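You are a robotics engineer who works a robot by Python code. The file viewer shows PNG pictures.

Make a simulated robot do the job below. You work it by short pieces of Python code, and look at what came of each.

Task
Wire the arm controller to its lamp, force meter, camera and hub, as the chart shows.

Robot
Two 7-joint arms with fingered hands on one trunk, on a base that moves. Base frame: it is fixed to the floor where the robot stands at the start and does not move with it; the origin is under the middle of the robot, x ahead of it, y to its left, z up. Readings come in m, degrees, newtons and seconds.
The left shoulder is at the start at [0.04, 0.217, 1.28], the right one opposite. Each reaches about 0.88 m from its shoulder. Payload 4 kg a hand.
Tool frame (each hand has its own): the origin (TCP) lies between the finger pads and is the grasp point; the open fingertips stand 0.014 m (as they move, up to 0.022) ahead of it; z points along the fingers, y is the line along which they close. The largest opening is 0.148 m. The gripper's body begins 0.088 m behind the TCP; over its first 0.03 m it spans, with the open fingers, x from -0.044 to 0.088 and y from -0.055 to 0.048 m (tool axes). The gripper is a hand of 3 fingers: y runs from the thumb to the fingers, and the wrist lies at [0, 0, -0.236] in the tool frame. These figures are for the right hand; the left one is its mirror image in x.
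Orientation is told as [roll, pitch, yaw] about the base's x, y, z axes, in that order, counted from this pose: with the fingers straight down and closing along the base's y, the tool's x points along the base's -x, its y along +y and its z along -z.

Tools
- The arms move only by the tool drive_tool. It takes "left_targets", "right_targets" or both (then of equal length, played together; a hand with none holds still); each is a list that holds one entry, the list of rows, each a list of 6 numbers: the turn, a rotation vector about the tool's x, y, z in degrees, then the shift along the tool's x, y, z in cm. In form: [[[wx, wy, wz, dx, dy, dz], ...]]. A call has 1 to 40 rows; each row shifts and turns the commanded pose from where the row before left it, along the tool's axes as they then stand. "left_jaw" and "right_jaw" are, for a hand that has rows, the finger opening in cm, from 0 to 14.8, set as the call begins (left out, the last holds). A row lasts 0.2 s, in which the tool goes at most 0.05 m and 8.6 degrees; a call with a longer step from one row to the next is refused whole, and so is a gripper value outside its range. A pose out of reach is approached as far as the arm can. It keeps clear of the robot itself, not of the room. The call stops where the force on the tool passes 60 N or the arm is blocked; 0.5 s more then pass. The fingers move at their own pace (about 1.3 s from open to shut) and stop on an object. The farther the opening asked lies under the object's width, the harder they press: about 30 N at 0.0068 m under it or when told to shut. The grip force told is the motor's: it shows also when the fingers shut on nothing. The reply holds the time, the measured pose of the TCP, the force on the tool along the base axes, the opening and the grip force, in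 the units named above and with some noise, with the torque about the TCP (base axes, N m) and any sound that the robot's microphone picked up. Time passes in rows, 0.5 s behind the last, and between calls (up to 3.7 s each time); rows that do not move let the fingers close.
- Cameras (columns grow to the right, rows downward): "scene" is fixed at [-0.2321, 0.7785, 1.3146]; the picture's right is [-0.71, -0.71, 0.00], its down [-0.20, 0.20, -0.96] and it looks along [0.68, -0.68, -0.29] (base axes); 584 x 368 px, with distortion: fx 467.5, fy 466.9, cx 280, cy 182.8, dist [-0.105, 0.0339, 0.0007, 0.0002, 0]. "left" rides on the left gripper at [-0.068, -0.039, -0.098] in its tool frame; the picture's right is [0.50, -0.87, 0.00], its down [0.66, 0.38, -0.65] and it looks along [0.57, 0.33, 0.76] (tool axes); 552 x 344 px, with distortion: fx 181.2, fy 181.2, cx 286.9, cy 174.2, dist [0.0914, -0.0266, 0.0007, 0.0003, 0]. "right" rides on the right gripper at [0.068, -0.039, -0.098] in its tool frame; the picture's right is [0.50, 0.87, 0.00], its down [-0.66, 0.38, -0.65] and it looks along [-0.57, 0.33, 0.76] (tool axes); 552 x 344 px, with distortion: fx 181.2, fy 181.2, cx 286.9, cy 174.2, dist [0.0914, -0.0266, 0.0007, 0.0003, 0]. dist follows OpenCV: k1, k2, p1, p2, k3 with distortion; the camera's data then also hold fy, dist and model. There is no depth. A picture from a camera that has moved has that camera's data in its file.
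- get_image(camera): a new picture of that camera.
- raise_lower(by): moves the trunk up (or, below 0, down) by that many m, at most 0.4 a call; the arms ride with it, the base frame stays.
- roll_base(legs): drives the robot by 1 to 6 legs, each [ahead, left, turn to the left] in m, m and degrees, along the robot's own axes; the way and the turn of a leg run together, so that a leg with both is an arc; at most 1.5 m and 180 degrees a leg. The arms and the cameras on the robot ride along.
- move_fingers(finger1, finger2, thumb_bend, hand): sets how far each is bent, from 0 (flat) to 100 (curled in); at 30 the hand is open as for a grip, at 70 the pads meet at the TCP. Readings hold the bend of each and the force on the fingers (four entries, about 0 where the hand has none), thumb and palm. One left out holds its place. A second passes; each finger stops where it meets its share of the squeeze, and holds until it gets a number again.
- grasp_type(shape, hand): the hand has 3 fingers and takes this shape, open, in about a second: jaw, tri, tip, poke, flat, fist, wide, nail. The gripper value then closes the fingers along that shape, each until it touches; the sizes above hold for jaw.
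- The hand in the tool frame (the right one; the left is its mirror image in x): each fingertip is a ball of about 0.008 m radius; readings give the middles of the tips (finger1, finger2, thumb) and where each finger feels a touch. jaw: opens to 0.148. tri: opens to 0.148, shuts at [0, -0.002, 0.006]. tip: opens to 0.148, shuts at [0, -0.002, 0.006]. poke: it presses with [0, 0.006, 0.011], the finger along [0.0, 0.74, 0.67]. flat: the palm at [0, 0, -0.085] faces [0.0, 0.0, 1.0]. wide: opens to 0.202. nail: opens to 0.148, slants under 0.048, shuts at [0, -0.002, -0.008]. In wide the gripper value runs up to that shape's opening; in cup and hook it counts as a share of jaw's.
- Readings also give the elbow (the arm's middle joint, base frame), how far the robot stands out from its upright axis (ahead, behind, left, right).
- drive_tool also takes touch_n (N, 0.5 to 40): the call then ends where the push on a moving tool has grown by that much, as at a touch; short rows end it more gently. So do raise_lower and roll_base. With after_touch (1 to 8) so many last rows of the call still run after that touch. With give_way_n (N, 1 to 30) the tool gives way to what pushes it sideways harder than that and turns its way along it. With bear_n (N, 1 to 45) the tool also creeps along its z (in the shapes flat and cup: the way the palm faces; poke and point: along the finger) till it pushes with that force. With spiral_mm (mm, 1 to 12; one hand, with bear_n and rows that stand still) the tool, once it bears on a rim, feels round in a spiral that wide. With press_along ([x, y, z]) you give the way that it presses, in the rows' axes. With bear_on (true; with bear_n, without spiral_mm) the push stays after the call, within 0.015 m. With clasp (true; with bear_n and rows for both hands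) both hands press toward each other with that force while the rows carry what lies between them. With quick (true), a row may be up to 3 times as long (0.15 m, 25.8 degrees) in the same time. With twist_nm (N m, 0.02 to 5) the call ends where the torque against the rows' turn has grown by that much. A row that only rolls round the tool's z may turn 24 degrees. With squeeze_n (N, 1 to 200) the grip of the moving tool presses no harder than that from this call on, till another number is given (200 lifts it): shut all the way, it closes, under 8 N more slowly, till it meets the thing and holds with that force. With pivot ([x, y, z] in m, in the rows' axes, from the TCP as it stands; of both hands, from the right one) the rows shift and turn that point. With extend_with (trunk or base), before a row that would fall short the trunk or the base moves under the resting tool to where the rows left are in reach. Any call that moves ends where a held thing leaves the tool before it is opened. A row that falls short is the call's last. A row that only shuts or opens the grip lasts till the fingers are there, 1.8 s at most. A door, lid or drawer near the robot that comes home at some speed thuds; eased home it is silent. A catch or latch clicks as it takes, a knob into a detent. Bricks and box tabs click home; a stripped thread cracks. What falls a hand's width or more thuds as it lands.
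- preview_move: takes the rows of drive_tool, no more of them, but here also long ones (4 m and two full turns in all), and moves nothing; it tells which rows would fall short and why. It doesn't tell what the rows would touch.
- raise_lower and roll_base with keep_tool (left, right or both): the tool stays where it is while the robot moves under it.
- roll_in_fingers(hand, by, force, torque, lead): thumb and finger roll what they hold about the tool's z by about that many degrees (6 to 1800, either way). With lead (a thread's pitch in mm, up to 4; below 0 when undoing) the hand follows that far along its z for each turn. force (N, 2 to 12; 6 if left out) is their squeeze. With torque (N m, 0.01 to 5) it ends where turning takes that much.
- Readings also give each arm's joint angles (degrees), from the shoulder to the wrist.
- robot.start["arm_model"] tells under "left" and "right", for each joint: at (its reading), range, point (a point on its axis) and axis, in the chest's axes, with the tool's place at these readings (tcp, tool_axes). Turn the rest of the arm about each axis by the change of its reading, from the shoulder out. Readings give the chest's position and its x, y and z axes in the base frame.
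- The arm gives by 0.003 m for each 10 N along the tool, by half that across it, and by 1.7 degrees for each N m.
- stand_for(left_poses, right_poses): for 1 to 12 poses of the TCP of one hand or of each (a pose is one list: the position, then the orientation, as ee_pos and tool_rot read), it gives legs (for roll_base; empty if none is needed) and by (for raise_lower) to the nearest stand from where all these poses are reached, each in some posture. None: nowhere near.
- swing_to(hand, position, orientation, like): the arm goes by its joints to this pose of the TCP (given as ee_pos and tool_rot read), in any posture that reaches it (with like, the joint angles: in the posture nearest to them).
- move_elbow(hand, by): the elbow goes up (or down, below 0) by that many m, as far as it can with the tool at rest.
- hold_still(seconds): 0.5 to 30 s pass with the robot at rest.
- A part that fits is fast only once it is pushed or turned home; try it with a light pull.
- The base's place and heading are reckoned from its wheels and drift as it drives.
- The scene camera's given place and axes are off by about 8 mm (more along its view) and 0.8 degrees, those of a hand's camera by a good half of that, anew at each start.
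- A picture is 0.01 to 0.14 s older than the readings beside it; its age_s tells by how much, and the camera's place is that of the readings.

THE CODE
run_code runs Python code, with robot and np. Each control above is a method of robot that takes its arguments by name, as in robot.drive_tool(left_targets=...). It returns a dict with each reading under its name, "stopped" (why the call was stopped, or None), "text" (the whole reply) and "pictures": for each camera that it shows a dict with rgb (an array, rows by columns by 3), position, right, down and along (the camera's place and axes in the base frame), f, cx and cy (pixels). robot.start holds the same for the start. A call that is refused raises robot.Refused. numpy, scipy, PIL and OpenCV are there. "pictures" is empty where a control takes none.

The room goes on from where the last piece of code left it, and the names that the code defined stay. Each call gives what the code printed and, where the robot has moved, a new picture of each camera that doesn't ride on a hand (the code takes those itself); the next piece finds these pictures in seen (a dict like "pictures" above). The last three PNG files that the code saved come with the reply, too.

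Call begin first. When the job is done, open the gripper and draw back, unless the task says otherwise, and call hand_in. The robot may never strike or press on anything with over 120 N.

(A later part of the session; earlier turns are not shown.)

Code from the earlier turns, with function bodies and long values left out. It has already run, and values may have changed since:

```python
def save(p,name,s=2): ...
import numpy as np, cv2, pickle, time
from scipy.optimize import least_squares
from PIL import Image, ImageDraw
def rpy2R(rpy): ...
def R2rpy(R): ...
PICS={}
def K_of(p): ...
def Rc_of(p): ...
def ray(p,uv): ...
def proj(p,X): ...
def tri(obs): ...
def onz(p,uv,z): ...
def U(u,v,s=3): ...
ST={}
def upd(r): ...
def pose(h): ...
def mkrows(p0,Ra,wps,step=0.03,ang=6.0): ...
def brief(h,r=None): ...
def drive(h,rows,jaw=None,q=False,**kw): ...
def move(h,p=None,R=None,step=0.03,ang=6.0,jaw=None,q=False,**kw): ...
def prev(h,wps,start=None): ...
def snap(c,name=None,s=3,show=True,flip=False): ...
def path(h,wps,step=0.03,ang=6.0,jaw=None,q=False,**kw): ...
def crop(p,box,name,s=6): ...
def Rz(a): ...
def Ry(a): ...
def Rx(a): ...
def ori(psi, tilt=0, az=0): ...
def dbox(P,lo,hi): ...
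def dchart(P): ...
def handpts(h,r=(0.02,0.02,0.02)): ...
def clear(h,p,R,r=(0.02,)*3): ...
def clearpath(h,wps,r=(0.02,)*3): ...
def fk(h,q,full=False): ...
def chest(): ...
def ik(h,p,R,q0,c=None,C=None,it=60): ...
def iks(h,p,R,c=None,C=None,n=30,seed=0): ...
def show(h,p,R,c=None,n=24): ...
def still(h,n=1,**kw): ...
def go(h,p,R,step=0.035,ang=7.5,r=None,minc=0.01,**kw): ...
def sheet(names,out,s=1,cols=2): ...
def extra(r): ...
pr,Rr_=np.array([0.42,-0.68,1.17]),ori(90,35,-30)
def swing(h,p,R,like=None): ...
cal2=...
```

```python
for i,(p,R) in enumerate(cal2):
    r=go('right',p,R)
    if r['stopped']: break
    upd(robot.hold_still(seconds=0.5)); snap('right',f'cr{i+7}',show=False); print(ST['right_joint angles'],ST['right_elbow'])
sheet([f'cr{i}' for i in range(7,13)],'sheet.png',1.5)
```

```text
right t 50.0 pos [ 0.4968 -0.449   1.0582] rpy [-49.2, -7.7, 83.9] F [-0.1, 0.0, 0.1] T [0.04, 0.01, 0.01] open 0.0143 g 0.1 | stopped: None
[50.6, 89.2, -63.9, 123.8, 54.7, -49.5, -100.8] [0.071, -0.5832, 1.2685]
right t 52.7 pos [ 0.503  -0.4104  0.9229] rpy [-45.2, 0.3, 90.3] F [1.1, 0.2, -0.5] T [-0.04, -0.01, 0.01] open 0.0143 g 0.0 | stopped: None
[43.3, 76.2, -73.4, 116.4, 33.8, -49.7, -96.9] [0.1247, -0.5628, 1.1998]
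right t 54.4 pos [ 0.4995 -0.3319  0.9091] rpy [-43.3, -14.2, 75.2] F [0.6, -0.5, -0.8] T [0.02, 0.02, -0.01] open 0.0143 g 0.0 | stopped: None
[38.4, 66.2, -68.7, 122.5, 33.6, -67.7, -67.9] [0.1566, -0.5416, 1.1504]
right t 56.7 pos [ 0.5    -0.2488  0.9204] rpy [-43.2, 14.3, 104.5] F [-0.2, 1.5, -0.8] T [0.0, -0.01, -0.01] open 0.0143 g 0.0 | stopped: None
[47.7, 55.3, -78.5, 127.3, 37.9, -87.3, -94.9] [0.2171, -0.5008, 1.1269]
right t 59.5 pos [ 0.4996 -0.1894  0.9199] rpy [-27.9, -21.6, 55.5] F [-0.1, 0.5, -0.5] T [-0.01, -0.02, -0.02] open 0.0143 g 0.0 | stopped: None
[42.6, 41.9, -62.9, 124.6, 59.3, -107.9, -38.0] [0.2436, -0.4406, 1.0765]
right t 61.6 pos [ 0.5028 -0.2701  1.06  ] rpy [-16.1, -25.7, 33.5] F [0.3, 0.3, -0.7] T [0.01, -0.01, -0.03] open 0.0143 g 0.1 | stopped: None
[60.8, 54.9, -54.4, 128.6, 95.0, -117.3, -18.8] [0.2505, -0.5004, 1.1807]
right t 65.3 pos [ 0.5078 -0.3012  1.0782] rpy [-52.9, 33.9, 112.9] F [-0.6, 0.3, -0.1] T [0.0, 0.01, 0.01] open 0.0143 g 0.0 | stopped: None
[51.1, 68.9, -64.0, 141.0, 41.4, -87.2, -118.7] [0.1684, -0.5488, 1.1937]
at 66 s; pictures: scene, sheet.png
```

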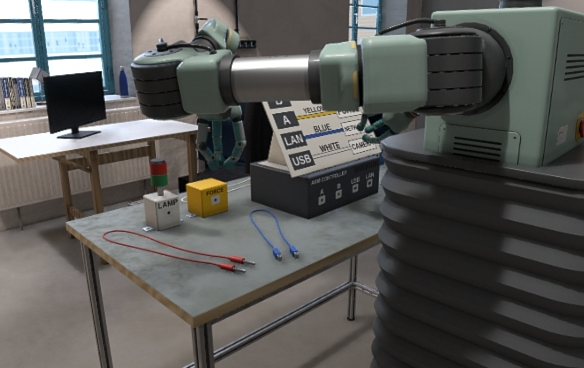

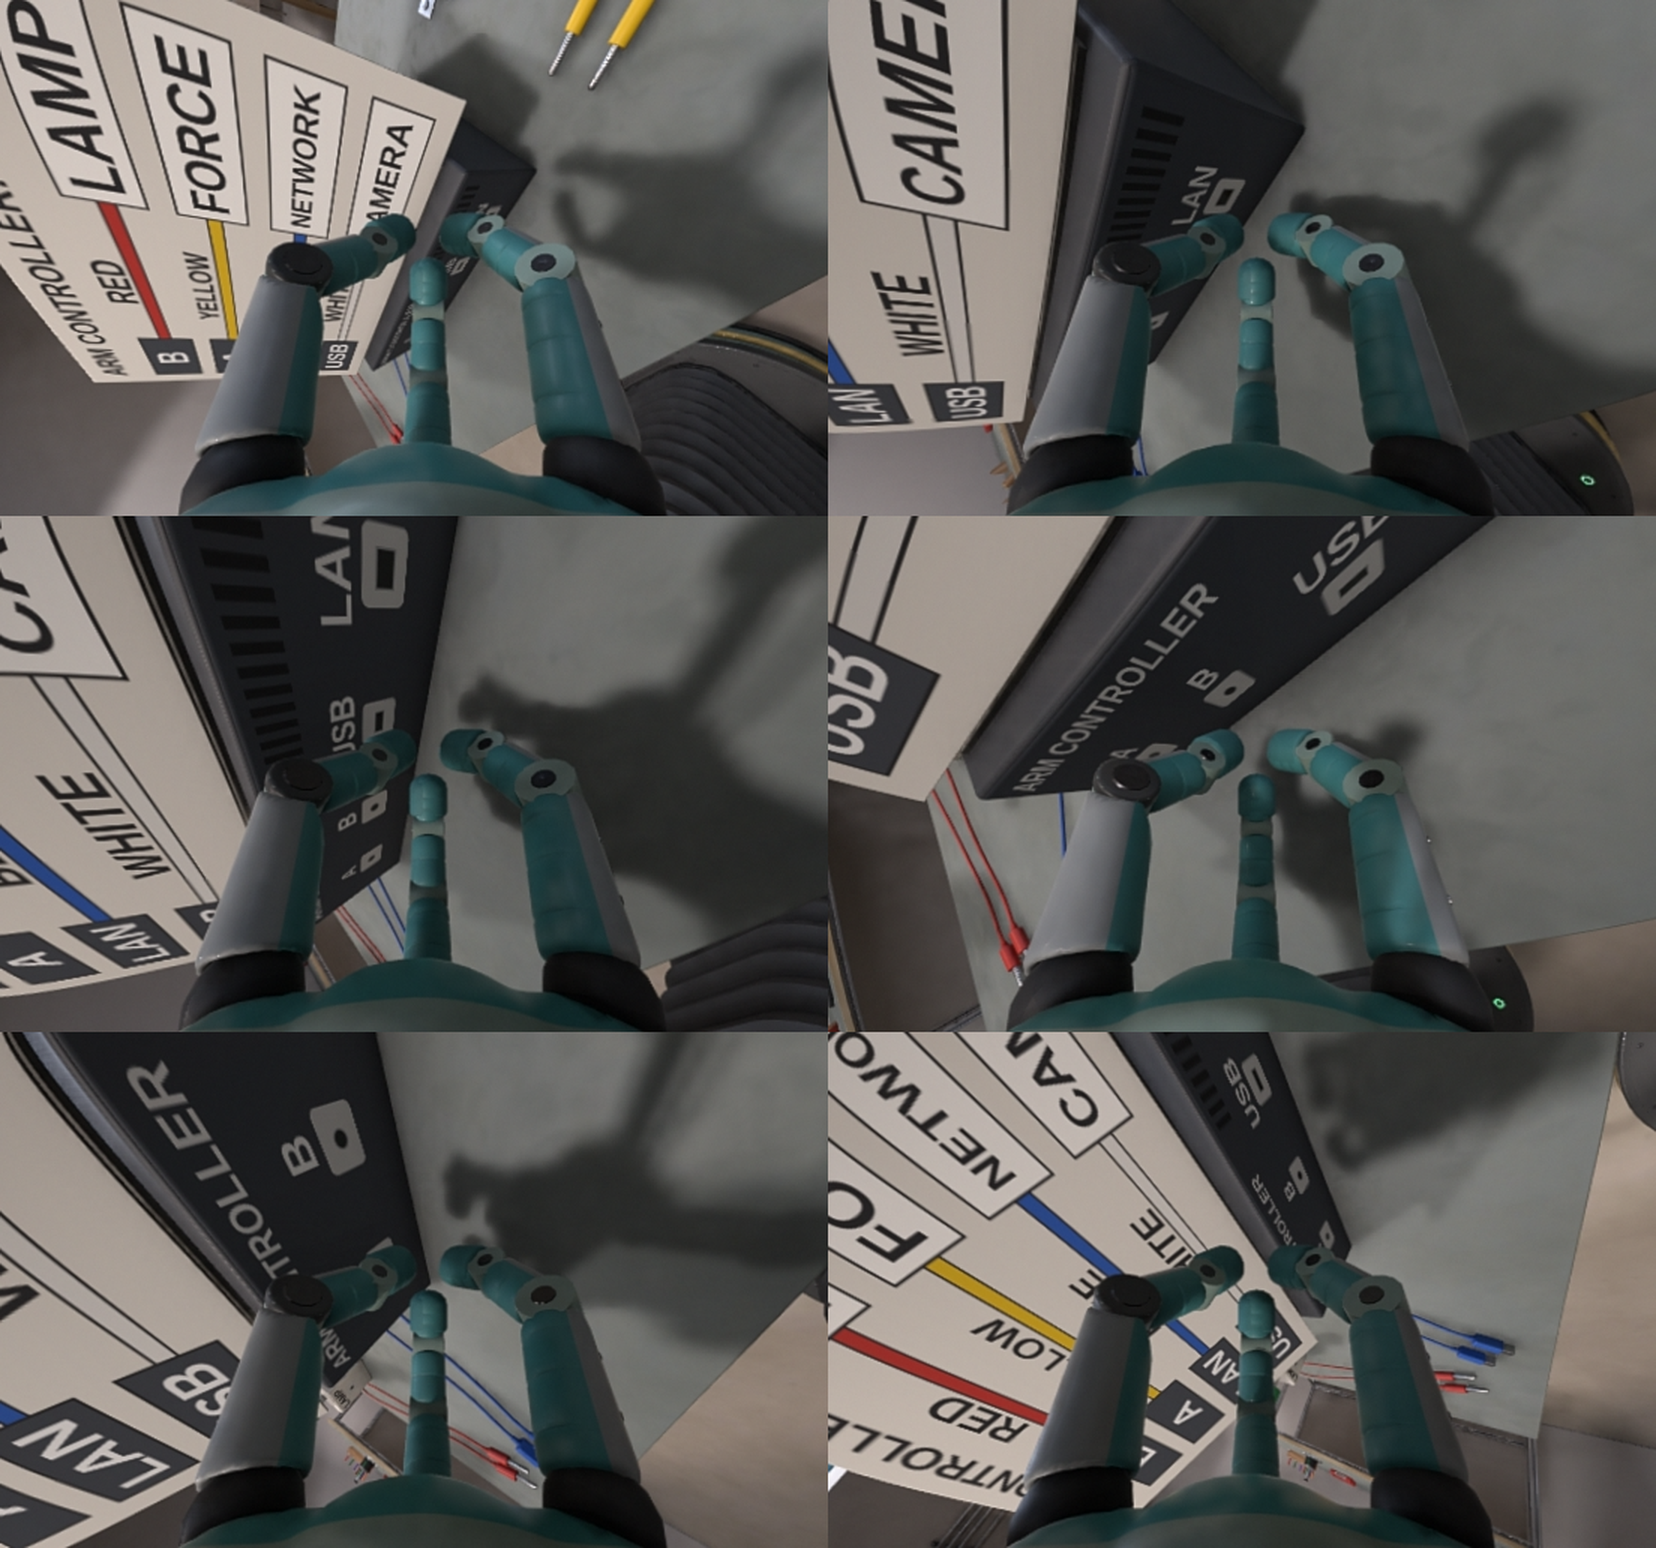

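```python
CAL={'left':np.zeros(6),'right':np.zeros(6),'scene':np.zeros(6)}
def camname(p): return 'scene' if p['f']>300 else p.get('cam')
for k,p in PICS.items():
    p['cam']='scene' if p['f']>300 else ('left' if k[0]=='l' else 'right')
def Rc0(p):
    if 'Rc0' not in p:
        M=np.array([p['right'],p['down'],p['along']]).T;u,s,vt=np.linalg.svd(M);p['Rc0']=u@vt
    return p['Rc0']
def campose(p,cal=None):
    x=(cal or CAL)[p['cam']];R=Rc0(p);o=np.array(p['position'])+R@x[3:];R=R@cv2.Rodrigues(np.array(x[:3]))[0]
    if 'dx' in p: o=o+p['dx'][3:];R=cv2.Rodrigues(np.array(p['dx'][:3]))[0]@R
    return o,R
def projc(p,Xc):
    x=Xc[...,0]/Xc[...,2];y=Xc[...,1]/Xc[...,2];k1,k2,p1,p2,k3=p['dist'];r2=x*x+y*y;f=1+k1*r2+k2*r2*r2
    u=p['f']*(x*f+2*p1*x*y+p2*(r2+2*x*x))+p['cx'];v=p['fy']*(y*f+p1*(r2+2*y*y)+2*p2*x*y)+p['cy']
    bad=(Xc[...,2]<0.01)|(r2>3.3)
    return np.stack([u,v],-1),bad
def proj(p,X,cal=None,flag=False):
    o,R=campose(p,cal);uv,bad=projc(p,(np.array(X,float)-o)@R)
    return (uv,bad) if flag else uv
def ray(p,uv):
    x=cv2.undistortPointsIter(np.array([[uv]],float),K_of(p),np.array(p['dist']),None,None,(3,100,1e-9))[0,0]
    o,R=campose(p);d=R@np.array([x[0],x[1],1.]); return o,d/np.linalg.norm(d)
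def snap(c,name=None,s=3,show=True):
    r=robot.get_image(camera=c);p=r['pictures'][c];p['cam']=c
    if c!='scene': p['tcp']=pose(c);p['tips']=np.array(ST[c+'_fingertips'])
    name=name or c;PICS[name]=p
    if show: save(p,name+'.png',s)
    return p
def polymask(polys):
    m=np.ones((344,552),np.uint8)
    for q in polys: cv2.fillPoly(m,[np.round(np.array(q)/3).astype(np.int32)],0)
    return cv2.erode(m,np.ones((5,5),np.uint8))
MK={'ro':polymask([[(400,270),(550,270),(545,400),(520,560),(600,800),(620,930),(810,880),(820,655),(895,655),(900,880),(1080,930),(1105,800),(1185,560),(1160,280),(1330,270),(1380,480),(1345,1040),(350,1040),(315,500)]]),
 'rc':polymask([[(730,420),(1020,420),(1160,490),(1290,890),(1340,1040),(355,1040),(385,880),(530,490)]]),
 'lo':polymask([[(340,215),(530,215),(490,520),(570,790),(595,960),(815,910),(830,645),(900,645),(915,910),(1145,970),(1160,840),(1245,540),(1205,230),(1400,215),(1495,450),(1490,1040),(275,1040),(250,440)]]),
 'lc':polymask([[(690,390),(1010,390),(1230,450),(1425,920),(1460,1040),(280,1040),(350,890),(530,450)]])}
for k in ['right0','r1']+[f'cr{i}' for i in range(7)]: PICS[k]['mask']=MK['ro']
for i in range(7,14): PICS[f'cr{i}']['mask']=MK['rc']
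for k in['left0','l1']: PICS[k]['mask']=MK['lo']
PICS['l2']['mask']=MK['lc']
def rect(p,O,eu,ev,w,h,res,gray=False,mask=False):
    uu,vv=np.meshgrid((np.arange(w)-(w-1)/2)*res,(np.arange(h)-(h-1)/2)*res)
    X=np.array(O)+uu[...,None]*np.array(eu)+vv[...,None]*np.array(ev)
    uv,bad=proj(p,X,flag=True);uv=uv.astype(np.float32);uv[bad]=-99
    if gray and 'g' not in p: p['g']=cv2.cvtColor(p['rgb'],cv2.COLOR_RGB2GRAY).astype(np.float32)
    im=cv2.remap(p['g'] if gray else p['rgb'],uv[...,0],uv[...,1],cv2.INTER_CUBIC)
    if mask:
        m=p.get('mask',np.ones(p['rgb'].shape[:2],np.uint8)).copy();m[:2]=0;m[-2:]=0;m[:,:2]=0;m[:,-2:]=0
        return im,cv2.remap(m,uv[...,0],uv[...,1],cv2.INTER_NEAREST)
    return im
ims=[rect(PICS[k],[0.555,-0.29,0.91],[0,-1,0],[0,0,-1],380,130,0.001) for k in ['s1','right0','r1']+[f'cr{i}' for i in range(14) if i!=6]]
Image.fromarray(np.vstack([np.hstack(ims[i:i+4]) for i in range(0,16,4)])).save('a.png')
u=np.array([0.143,0,0.253]);u/=np.linalg.norm(u);CHO=np.array([0.578,-0.28,0.977])+u*0.14
ims=[rect(PICS[k],CHO,[0,-1,0],-u,380,260,0.0012) for k in ['s1','right0','r1']+[f'cr{i}' for i in range(14) if i!=6]]
Image.fromarray(np.vstack([np.hstack(ims[i:i+4]) for i in range(0,16,4)])).save('b.png')
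```

```text
at 66 s; pictures: a.png, b.png
```

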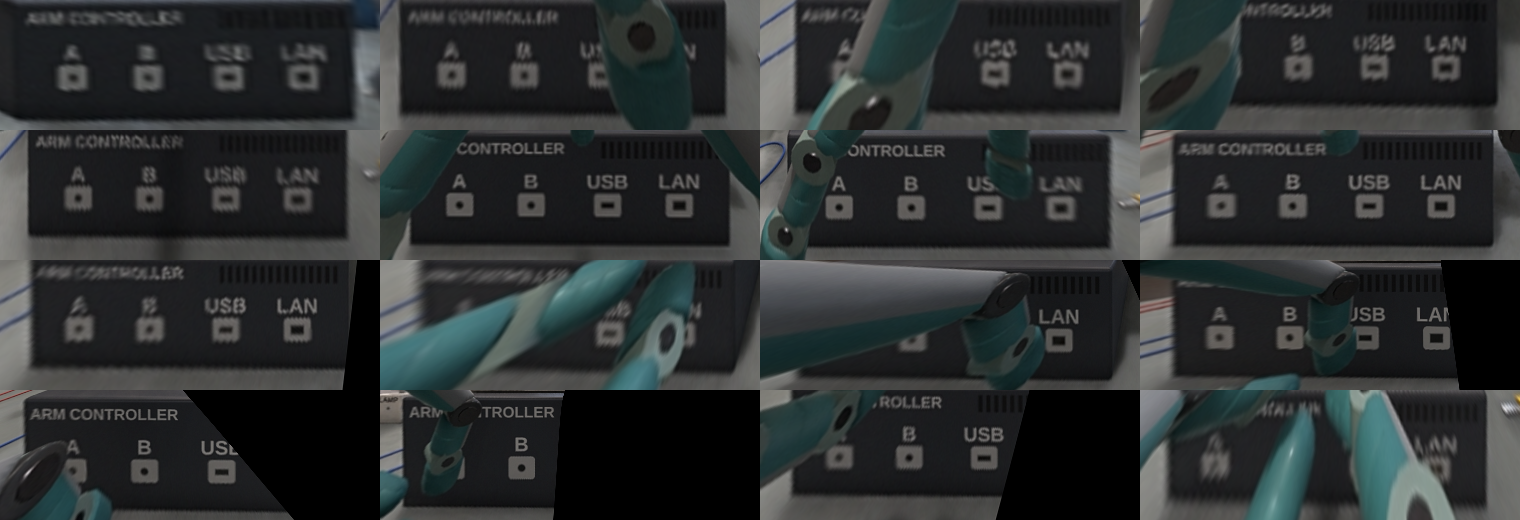

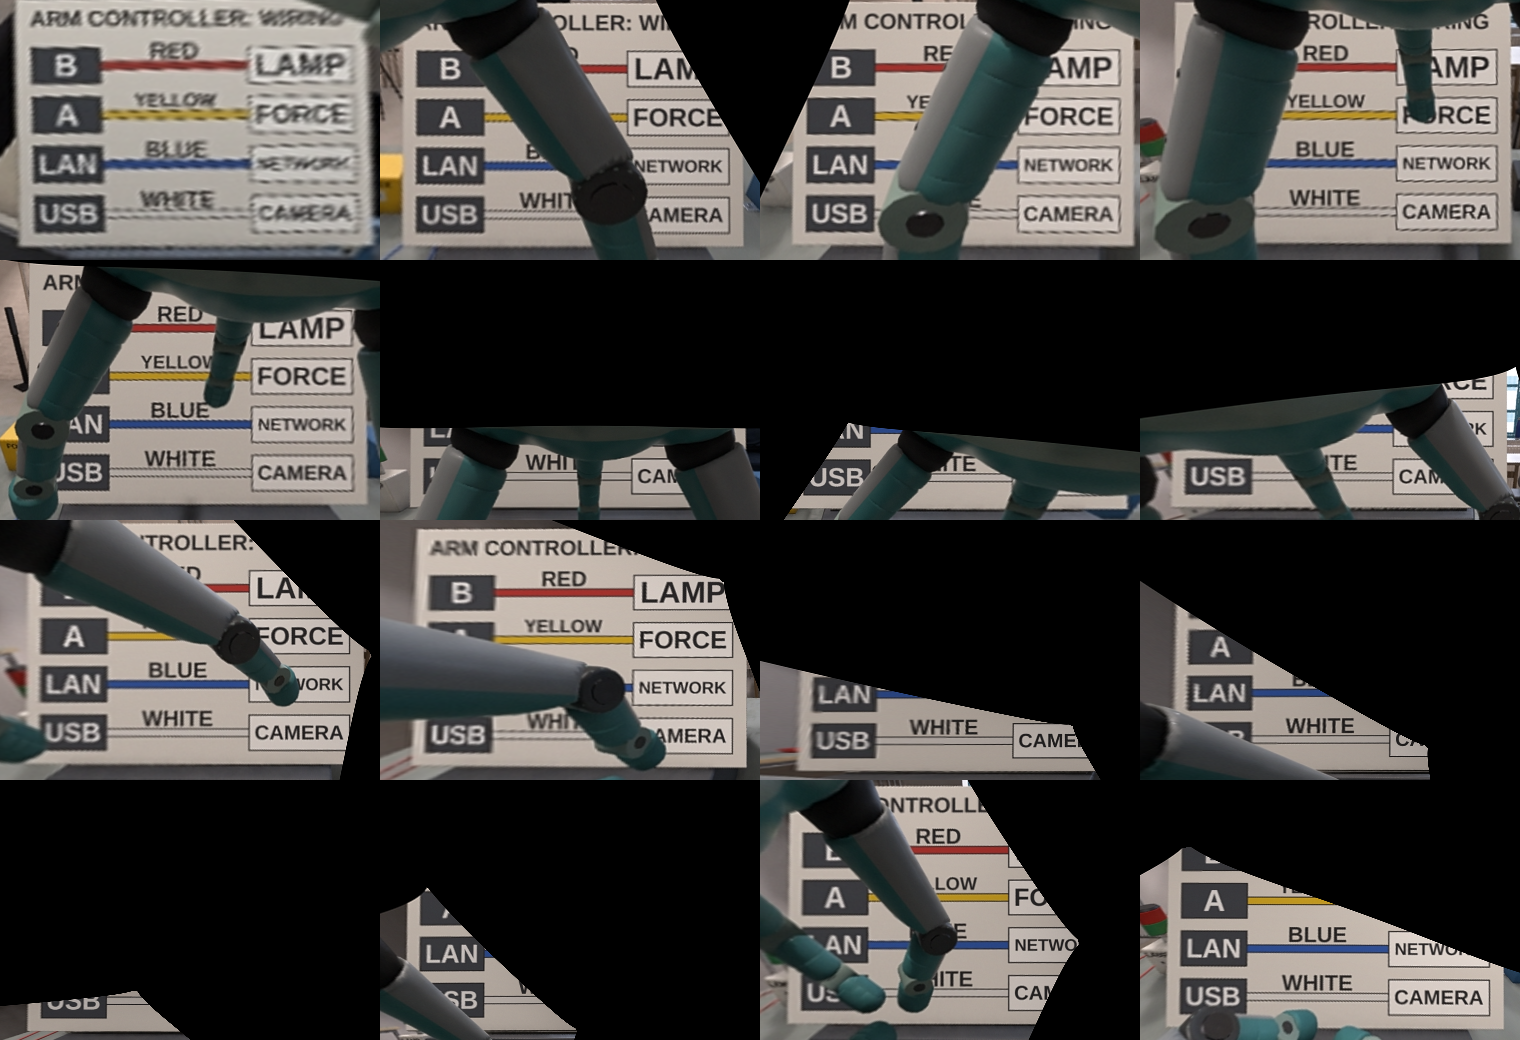

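```python
go('right',[0.45,-0.6,1.1],ori(90,35))
pl,Rl_=np.array([0.5,0.33,1.17]),ori(90,35,0)
go('left',pl,Rl_); print(ST['left_joint angles'])
show('left',pl,Rl_)
```

```text
right t 68.2 pos [ 0.4518 -0.601   1.1014] rpy [-34.7, -0.3, 90.2] F [0.2, 0.6, 0.2] T [0.01, -0.05, 0.0] open 0.0143 g 0.0 | stopped: None
left t 71.5 pos [0.4986 0.3282 1.1674] rpy [-35.1, -0.1, 90.1] F [-0.4, 0.0, -0.3] T [0.0, -0.02, -0.03] open 0.0135 g 0.0 | stopped: None
[100.2, 69.4, -84.5, 127.3, -137.8, 97.2, 29.4]
left [0.5  0.33 1.17] 16
    18 [  91.   68.  -73.  126. -141.  102.   25.] [0.2  0.54 1.29]
    18 [  97.   69.  -81.  126. -138.   99.   27.] [0.2  0.55 1.3 ]
    18 [  57.   54.  -26.  126.  118. -141.  -79.] [0.24 0.5  1.18]
    14 [-52. 114.  60. 126.  97. -80. -95.] [0.18 0.54 1.37]
at 72 s; pictures: scene
```

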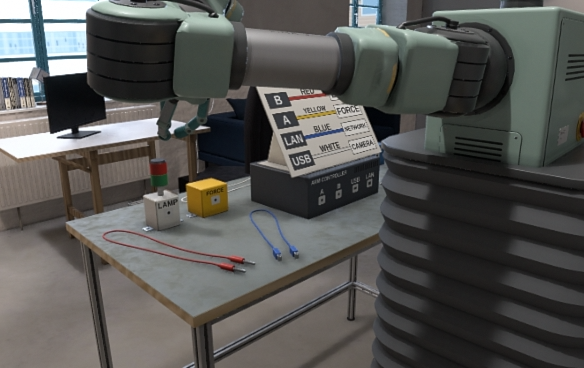

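```python
try: swing('left',pl,Rl_,[85,68,-70,126,90,-97,-105])
except robot.Refused as e: print(e)
cal3=[([0.52,-0.05,1.1],ori(100,40,-10)),([0.5,-0.12,1.08],ori(140,30,-10)),([0.5,-0.2,1.08],ori(170,30,-20)),([0.5,-0.15,1.05],ori(80,50,-25)),([0.5,-0.15,0.94],ori(130,40,-20)),([0.5,-0.17,0.92],ori(90,40,0)),([0.48,-0.2,0.95],ori(190,20,-40)),([0.48,-0.08,0.95],ori(160,20,-20))]
print(clearpath('left',cal3)); r=prev('left',cal3)
```

```text
left t 78.0 pos [0.5001 0.3301 1.1697] rpy [-34.9, 0.1, 90.1] F [0.2, -1.0, -0.1] T [0.03, -0.01, 0.02] open 0.0136 g 0.0 | stopped: None
[88.2, 68.6, -69.8, 126.6, 103.7, -103.9, -90.8] [0.1991, 0.5476, 1.2856]
('ctrl', np.float64(0.0277))
every row is in reach
left fingertips at the last pose, as now bent (base frame): [[0.468, -0.078, 0.939], [0.486, -0.094, 0.947], [0.491, -0.069, 0.946]]
at 78 s; pictures: scene
```

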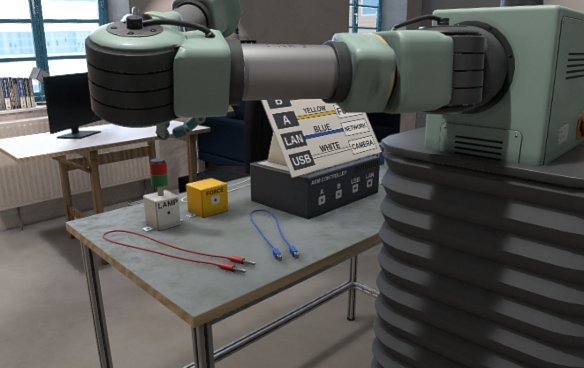

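```python
for i,(p,R) in enumerate(cal3):
    r=go('left',p,R)
    if r['stopped']: break
    upd(robot.hold_still(seconds=0.5)); snap('left',f'cl{i}',show=False); PICS[f'cl{i}']['mask']=MK['lc']; print(ST['left_joint angles'],ST['left_elbow'])
sheet([f'cl{i}' for i in range(8)],'sheet.png',1,cols=3)
```

```text
left t 81.0 pos [ 0.5191 -0.0506  1.0987] rpy [-39.5, 6.3, 87.6] F [0.0, 0.5, -0.3] T [0.01, 0.0, -0.01] open 0.0136 g 0.1 | stopped: None
[88.1, 10.8, -87.9, 114.9, 87.4, -115.9, -39.9] [0.4019, 0.2562, 1.2708]
left t 83.3 pos [ 0.502  -0.1191  1.0797] rpy [-20.6, 22.2, 125.8] F [1.0, 0.0, 0.2] T [0.02, 0.02, -0.01] open 0.0136 g 0.2 | stopped: None
[89.1, -0.8, -87.5, 100.5, 96.9, -113.9, -2.8] [0.4051, 0.1825, 1.2745]
left t 84.9 pos [ 0.4997 -0.1981  1.0809] rpy [-5.8, 29.7, 148.7] F [-0.3, -0.2, 0.1] T [-0.02, 0.0, 0.02] open 0.0136 g 0.1 | stopped: None
[86.7, -10.2, -84.5, 88.6, 91.6, -108.4, 11.9] [0.3944, 0.119, 1.2627]
left t 88.4 pos [ 0.4987 -0.1526  1.0506] rpy [-49.5, -7.4, 58.2] F [0.5, 0.4, -1.3] T [-0.01, 0.01, 0.0] open 0.0136 g 0.2 | stopped: None
[86.9, 1.3, -100.8, 112.0, 61.9, -97.6, -65.5] [0.4074, 0.1962, 1.2514]
left t 91.8 pos [ 0.5011 -0.1496  0.9396] rpy [-32.9, 24.3, 102.5] F [0.0, 0.6, 0.3] T [0.02, 0.01, -0.02] open 0.0136 g 0.2 | stopped: None
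[67.9, -0.5, -94.5, 99.0, 58.5, -100.4, -26.1] [0.3774, 0.1817, 1.1349]
left t 93.6 pos [ 0.4982 -0.1698  0.9212] rpy [-39.7, 0.0, 90.1] F [-0.6, 0.0, -0.4] T [-0.02, -0.04, 0.01] open 0.0136 g 0.1 | stopped: None
[71.0, -12.8, -102.1, 84.9, 68.3, -109.5, -40.3] [0.3684, 0.1078, 1.1561]
left t 96.5 pos [ 0.4817 -0.2003  0.9494] rpy [3.6, 19.8, 150.7] F [0.4, -1.0, 0.1] T [0.0, -0.01, 0.03] open 0.0136 g 0.1 | stopped: None
[67.0, -9.1, -80.3, 81.2, 82.3, -102.1, -2.3] [0.3697, 0.1303, 1.1408]
left t 98.3 pos [ 0.4817 -0.0785  0.9494] rpy [-7.1, 18.7, 138.9] F [0.2, -0.8, -1.1] T [-0.03, -0.02, -0.03] open 0.0136 g 0.2 | stopped: None
[69.1, 6.7, -84.2, 101.1, 86.6, -110.2, -3.4] [0.3804, 0.228, 1.1491]
at 99 s; pictures: scene, sheet.png
```

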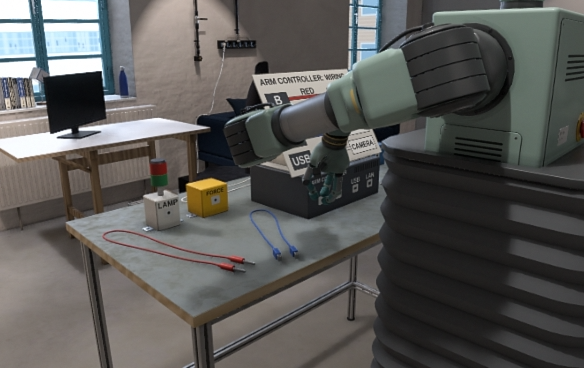

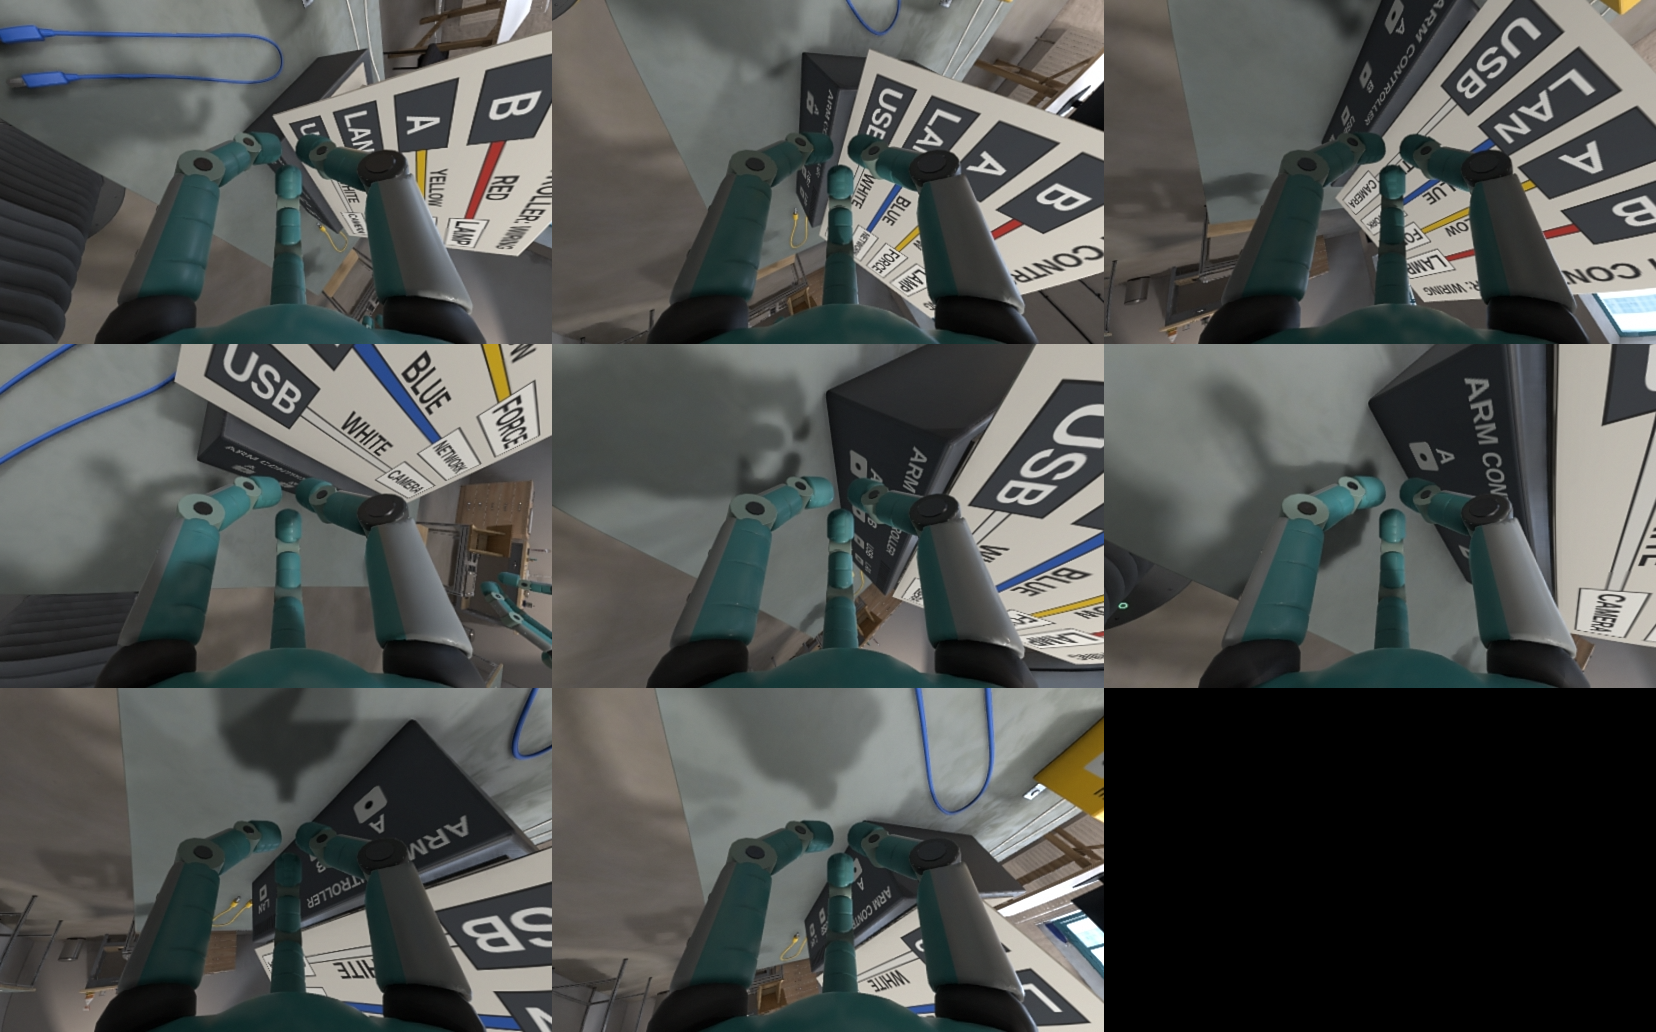

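```python
views=['s1','right0','r1']+[f'cr{i}' for i in range(14)]+['l1','l2']+[f'cl{i}' for i in range(8)]
ey=np.array([0,-1.,0]);ez=np.array([0,0,-1.])
feats=[]
for (px,py) in [(66,66),(66,115),(66,163),(66,213),(105,66),(105,115),(105,163),(105,213),(172,52),(155,100),(195,100),(175,150),(160,200),(195,200),(255,66),(255,115),(255,163),(255,213),(300,66),(300,115),(300,163),(300,213),(345,66),(345,115),(345,163),(345,213),(50,20),(110,20),(170,20),(230,20),(300,20)]:
    feats.append(dict(X=CHO+ey*(px+4-189.5)*0.0012-u*(py+1-129.5)*0.0012,eu=ey,ev=-u,res=0.0011,w=37,nm=f'ch{px}_{py}'))
for nm,(px,py) in dict(A=(79,75),B=(151,75),USB=(227,75),LAN=(299,75),lA=(79,52),lB=(151,52),lU=(227,52),lL=(299,52),t1=(52,19),t2=(95,19),t3=(135,19),t4=(170,19)).items():
    feats.append(dict(X=np.array([0.555,-0.29,0.91])+ey*(px-189.5)*0.001+ez*(py-64.5)*0.001,eu=ey,ev=ez,res=0.0009,w=37 if nm[0] not in 'lt' else 27,nm=nm))
def pxsize(p,X,eu,ev):
    a=proj(p,np.array([X,X+eu*1e-3,X+ev*1e-3]));J=(a[1:]-a[0]);return np.linalg.svd(J)[1][-1]
def subpix(m):
    j,i=np.unravel_index(m.argmax(),m.shape)
    if i in(0,m.shape[1]-1) or j in(0,m.shape[0]-1): return None
    f=lambda a,b,c:0.5*(a-c)/(a-2*b+c)
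    return i+f(*m[j,i-1:i+2])-(m.shape[1]-1)/2,j+f(*m[j-1:j+2,i])-(m.shape[0]-1)/2,m[j,i]
def match(feats,views,sr):
    obs=[]
    for fi,f in enumerate(feats):
        w=f['w'];c=[]
        for v in views:
            p=PICS[v];im,mk=rect(p,f['X'],f['eu'],f['ev'],w+2*sr,w+2*sr,f['res'],True,True)
            if mk[sr:-sr,sr:-sr].mean()<0.97: continue
            s=pxsize(p,f['X'],f['eu'],f['ev'])
            if s<0.17: continue
            c.append((s,v,cv2.GaussianBlur(im,(0,0),1.0)))
        if len(c)<3: continue
        if 'T' not in f:
            b=max(c,key=lambda x:x[0]);f['T']=b[2][sr:-sr,sr:-sr].copy()
        for s,v,im in c:
            r=subpix(cv2.matchTemplate(im,f['T'],cv2.TM_CCOEFF_NORMED))
            if r and r[2]>0.7: obs.append((fi,v,proj(PICS[v],f['X']+f['res']*(r[0]*f['eu']+r[1]*f['ev'])),r[2]))
    return obs
from scipy.sparse import lil_matrix
def BA(feats,views,obs,sp=0.0004,sa=np.radians(0.1)):
    cams=['left','right','scene'];nv=len(views);nf=len(feats)
    X0=np.array([f['X'] for f in feats])
    x0=np.r_[np.concatenate([CAL[c] for c in cams]),np.zeros(6*nv),X0.ravel()]
    by={v:(np.array([o[0] for o in obs if o[1]==v],int),np.array([o[2] for o in obs if o[1]==v]).reshape(-1,2)) for v in views}
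    def res(x,det=False):
        cal={c:x[6*i:6*i+6] for i,c in enumerate(cams)};X=x[18+6*nv:].reshape(-1,3);out=[];D={}
        for k,v in enumerate(views):
            p=PICS[v];p['dx']=x[18+6*k:24+6*k];idx,uv=by[v]
            if len(idx):
                e=(proj(p,X[idx],cal)-uv).ravel();D[v]=(len(idx),round(float(np.median(np.abs(e))),2));e=e/0.2;out.append(np.sign(e)*np.sqrt(2*np.log1p(e*e/4)*4/2))
            out.append(p['dx']/np.r_[[sa]*3,[sp]*3]);del p['dx']
        out.append(x[:18]/np.tile([0.02]*3+[0.01]*3,3));out.append((X-X0).ravel()/0.03)
        return D if det else np.concatenate(out)
    s=least_squares(res,x0,method='trf',x_scale=1e-3,max_nfev=25)
    x=s.x
    for i,c in enumerate(cams): CAL[c]=x[6*i:6*i+6].copy();print(c,np.degrees(CAL[c][:3]).round(2),(CAL[c][3:]*1000).round(2))
    for f,X in zip(feats,x[18+6*nv:].reshape(-1,3)): f['X']=X.copy()
    dx=x[18:18+6*nv].reshape(-1,6);print('pose noise deg/mm',np.degrees(dx[:,:3].std(0)),dx[:,3:].std(0)*1000)
    cov=np.linalg.inv(s.jac.T@s.jac);sd=np.sqrt(np.diag(cov))[:12];print('sd',np.degrees(sd[[0,1,2,6,7,8]]).round(2),(sd[[3,4,5,9,10,11]]*1000).round(2))
    return res(x,True),dx
t0=time.time()
for sr in(16,8,5):
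    obs=match(feats,views,sr);print(len(obs));D,dx=BA(feats,views,obs)
print(D,time.time()-t0)
for f in feats[-12:]: print(f['nm'],f['X'])
```

```text
281
left [-0.41 -0.13 -0.28] [-0.23  1.7  -0.19]
right [ 0.   -0.1   0.03] [ 2.01 -1.78 -8.98]
scene [ 0.24 -0.11  0.59] [ 0.38  5.53 -2.25]
pose noise deg/mm [0.0431 0.0728 0.0537] [0.1914 0.2811 0.2946]
sd [0.07 0.06 0.06 0.05 0.04 0.06] [0.34 0.43 0.5  0.23 0.34 0.53]
code17:46: RuntimeWarning: overflow encountered in cast
  uv,bad=proj(p,X,flag=True);uv=uv.astype(np.float32);uv[bad]=-99
310
left [-0.4  -0.14 -0.27] [-0.18  1.86 -0.14]
right [-0.03 -0.08  0.05] [ 1.9  -1.97 -9.07]
scene [ 0.23 -0.11  0.61] [ 0.48  5.26 -1.67]
pose noise deg/mm [0.04   0.0724 0.054 ] [0.2305 0.302  0.3402]
sd [0.07 0.06 0.06 0.05 0.04 0.06] [0.32 0.41 0.46 0.22 0.32 0.51]
312
left [-0.4  -0.13 -0.27] [-0.21  1.85 -0.13]
right [-0.04 -0.08  0.04] [ 1.88 -2.   -9.08]
scene [ 0.23 -0.11  0.61] [ 0.49  5.24 -1.83]
pose noise deg/mm [0.0388 0.0729 0.0534] [0.2311 0.305  0.3392]
sd [0.07 0.06 0.06 0.05 0.04 0.06] [0.32 0.4  0.46 0.22 0.31 0.51]
{'s1': (40, 0.03), 'right0': (20, 0.05), 'r1': (21, 0.02), 'cr0': (20, 0.04), 'cr1': (24, 0.05), 'cr2': (11, 0.04), 'cr3': (8, 0.04), 'cr4': (12, 0.04), 'cr5': (23, 0.04), 'cr6': (9, 0.04), 'cr7': (16, 0.03), 'cr8': (5, 0.06), 'cr9': (6, 0.04), 'cr10': (7, 0.04), 'cr11': (6, 0.02), 'cr12': (12, 0.04), 'cr13': (11, 0.04), 'l1': (7, 0.01), 'l2': (9, 0.03), 'cl0': (6, 0.03), 'cl1': (4, 0.05), 'cl2': (13, 0.04), 'cl3': (14, 0.04), 'cl4': (3, 0.04), 'cl5': (5, 0.03)} 88.04489946365356
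A [ 0.5578 -0.1835  0.8956]
B [ 0.5573 -0.2581  0.8977]
USB [ 0.5569 -0.3316  0.8872]
LAN [ 0.5566 -0.4013  0.8959]
lA [ 0.5579 -0.1724  0.9185]
lB [ 0.5575 -0.258   0.9218]
lU [ 0.5572 -0.3315  0.9113]
lL [ 0.5571 -0.4014  0.9195]
t1 [ 0.5578 -0.1573  0.9516]
t2 [ 0.5576 -0.1965  0.9594]
t3 [ 0.5575 -0.2413  0.9569]
t4 [ 0.5576 -0.2747  0.9592]
at 99 s; pictures: none, as the robot has not moved
```

```python
np.seterr(over='ignore')
DXS={v:dx[i] for i,v in enumerate(views)}
def fuse(vs,O,eu,ev,w,h,res,smin=0.3):
    acc=np.zeros((h,w,3));ws=np.zeros((h,w))
    for v in vs:
        p=PICS[v]
        if v in DXS: p['dx']=DXS[v]
        s=pxsize(p,np.array(O),eu,ev);im,m=rect(p,O,eu,ev,w,h,res,mask=True);p.pop('dx',None)
        if s<smin: continue
        acc+=im*(m*s**4)[...,None];ws+=m*s**4
    return (acc/np.maximum(ws,1e-9)[...,None]).astype(np.uint8)
def sockfit(im,O,eu,ev,res):
    g=cv2.GaussianBlur(cv2.cvtColor(im,cv2.COLOR_RGB2GRAY).astype(np.float32),(0,0),1.5);h,w=g.shape
    c=g[h//4:3*h//4,w//4:3*w//4];th=(np.percentile(c,85)+c.min())/2
    n,lab,st,ce=cv2.connectedComponentsWithStats((g<th).astype(np.uint8))
    best=[i for i in range(1,n) if st[i,0]>0 and st[i,1]>0 and st[i,0]+st[i,2]<w and st[i,1]+st[i,3]<h and st[i,4]*res*res>8e-6]
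    if not best: return None
    i=min(best,key=lambda i:np.hypot(ce[i,0]-w/2,ce[i,1]-h/2))
    return np.array(O)+eu*(ce[i,0]-(w-1)/2)*res+ev*(ce[i,1]-(h-1)/2)*res,st[i,2:4]*res*1000
SOCK={};ims=[]
for nm,O in dict(A=[0.5578,-0.18,0.896],B=[0.5574,-0.254,0.896],USB=[0.557,-0.328,0.896],LAN=[0.5566,-0.402,0.896]).items():
    im=fuse(views,O,ey,ez,300,300,0.00017);ims.append(im);r=sockfit(im,O,ey,ez,0.00017);print(nm,r);SOCK[nm]=r[0]
Image.fromarray(np.clip(np.hstack(ims)*2.,0,255).astype(np.uint8)).save('a.png')
pickle.dump((CAL,SOCK),open('cal.pkl','wb'))
```

```text
A (array([ 0.5578, -0.1727,  0.8953]), array([7.48, 7.14]))
B (array([ 0.5574, -0.2478,  0.8949]), array([7.82, 7.65]))
USB (array([ 0.557 , -0.328 ,  0.8948]), array([13.43,  5.78]))
LAN (array([ 0.5566, -0.4029,  0.8949]), array([13.43,  9.35]))
at 99 s; pictures: a.png
```

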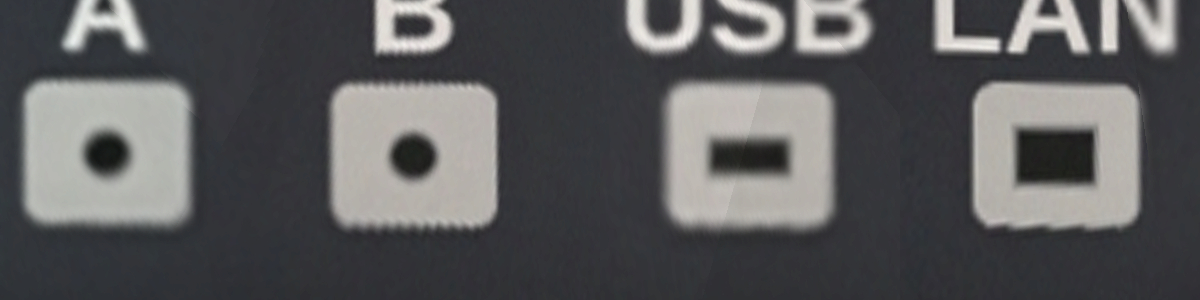

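```python
vw=[([0.47,0.05,0.93],ori(150,0)),([0.5,0.12,0.92],ori(200,0)),([0.5,0.16,0.92],ori(140,10)),([0.5,0.12,0.92],ori(80,10))]
for i,(p,R) in enumerate(vw):
    r=go('left',p,R)
    if r['stopped']: break
    upd(robot.hold_still(seconds=0.5)); snap('left',f'pl{i}',show=False); PICS[f'pl{i}']['mask']=MK['lc']
sheet([f'pl{i}' for i in range(4)],'sheet.png',1.6)
```

```text
left t 100.2 pos [0.4677 0.0498 0.932 ] rpy [-0.3, 0.2, 149.9] F [-0.5, 1.0, -0.5] T [-0.02, 0.0, 0.0] open 0.0136 g 0.2 | stopped: None
left t 102.6 pos [0.5012 0.1188 0.9201] rpy [0.2, -0.1, -159.9] F [-0.1, -0.7, -0.6] T [0.01, -0.01, 0.03] open 0.0136 g 0.2 | stopped: None
left t 105.3 pos [0.5003 0.1607 0.9194] rpy [-6.3, 7.7, 139.4] F [0.8, -0.3, 0.5] T [-0.01, 0.02, -0.03] open 0.0136 g 0.1 | stopped: None
left t 108.0 pos [0.4991 0.1198 0.9206] rpy [-9.8, -1.9, 80.0] F [-0.1, -0.3, 0.3] T [-0.04, -0.01, 0.01] open 0.0136 g 0.1 | stopped: None
at 108 s; pictures: scene, sheet.png
```

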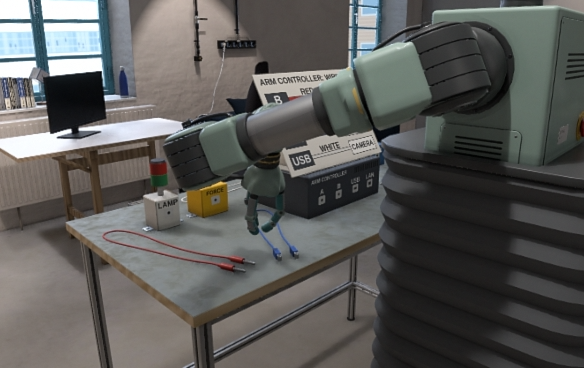

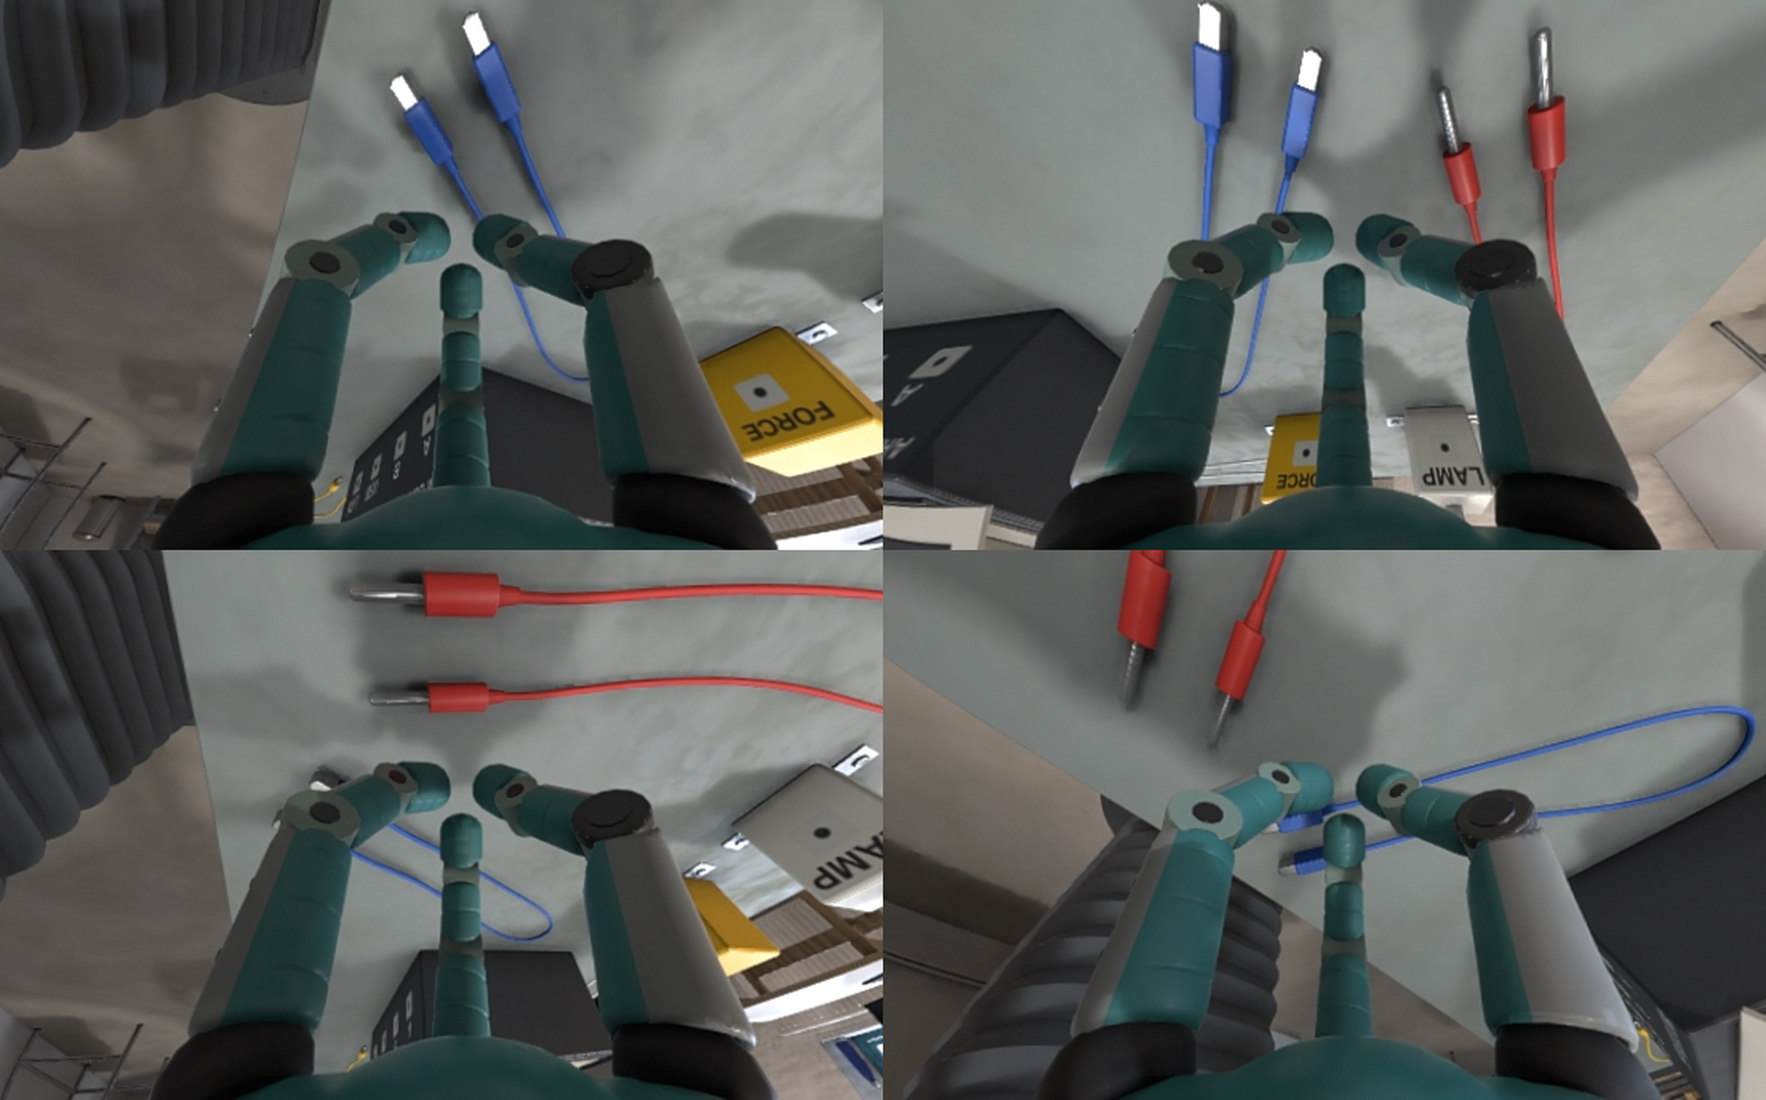

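```python
def top(v,c,z,w=400,h=400,res=0.0004,grid=0.02,gain=1.0):
    # picture: up=+x, left=+y
    im=rect(PICS[v],[c[0],c[1],z],[0,-1,0],[-1,0,0],w,h,res);im=Image.fromarray(np.clip(im*gain,0,255).astype(np.uint8));d=ImageDraw.Draw(im,'RGBA')
    for x in np.arange(np.ceil((c[0]-h*res/2)/grid)*grid,c[0]+h*res/2,grid):
        r=(h-1)/2-(x-c[0])/res;d.line([(0,r),(w,r)],fill=(255,255,0,70));d.text((2,r),f'{x:.2f}',fill=(255,255,0,255))
    for y in np.arange(np.ceil((c[1]-w*res/2)/grid)*grid,c[1]+w*res/2,grid):
        r=(w-1)/2-(y-c[1])/res;d.line([(r,0),(r,h)],fill=(255,255,0,70));d.text((r+1,h-12),f'{y:.2f}',fill=(255,255,0,255))
    d.text((w-60,2),v,fill=(255,255,255,255))
    return np.array(im)
def tile(ims,name,cols=None):
    cols=cols or len(ims);ims=list(ims)
    while len(ims)%cols: ims.append(np.zeros_like(ims[0]))
    Image.fromarray(np.vstack([np.hstack(ims[i:i+cols]) for i in range(0,len(ims),cols)])).save(name)
tile([top(v,(0.48,0.195),0.858,440,440,0.00025) for v in['pl1','pl2','pl3']]+[top(v,(0.45,0.085),0.858,440,440,0.00025) for v in['pl0','pl1','cl0']],'a.png',3)
```

```text
at 108 s; pictures: a.png
```

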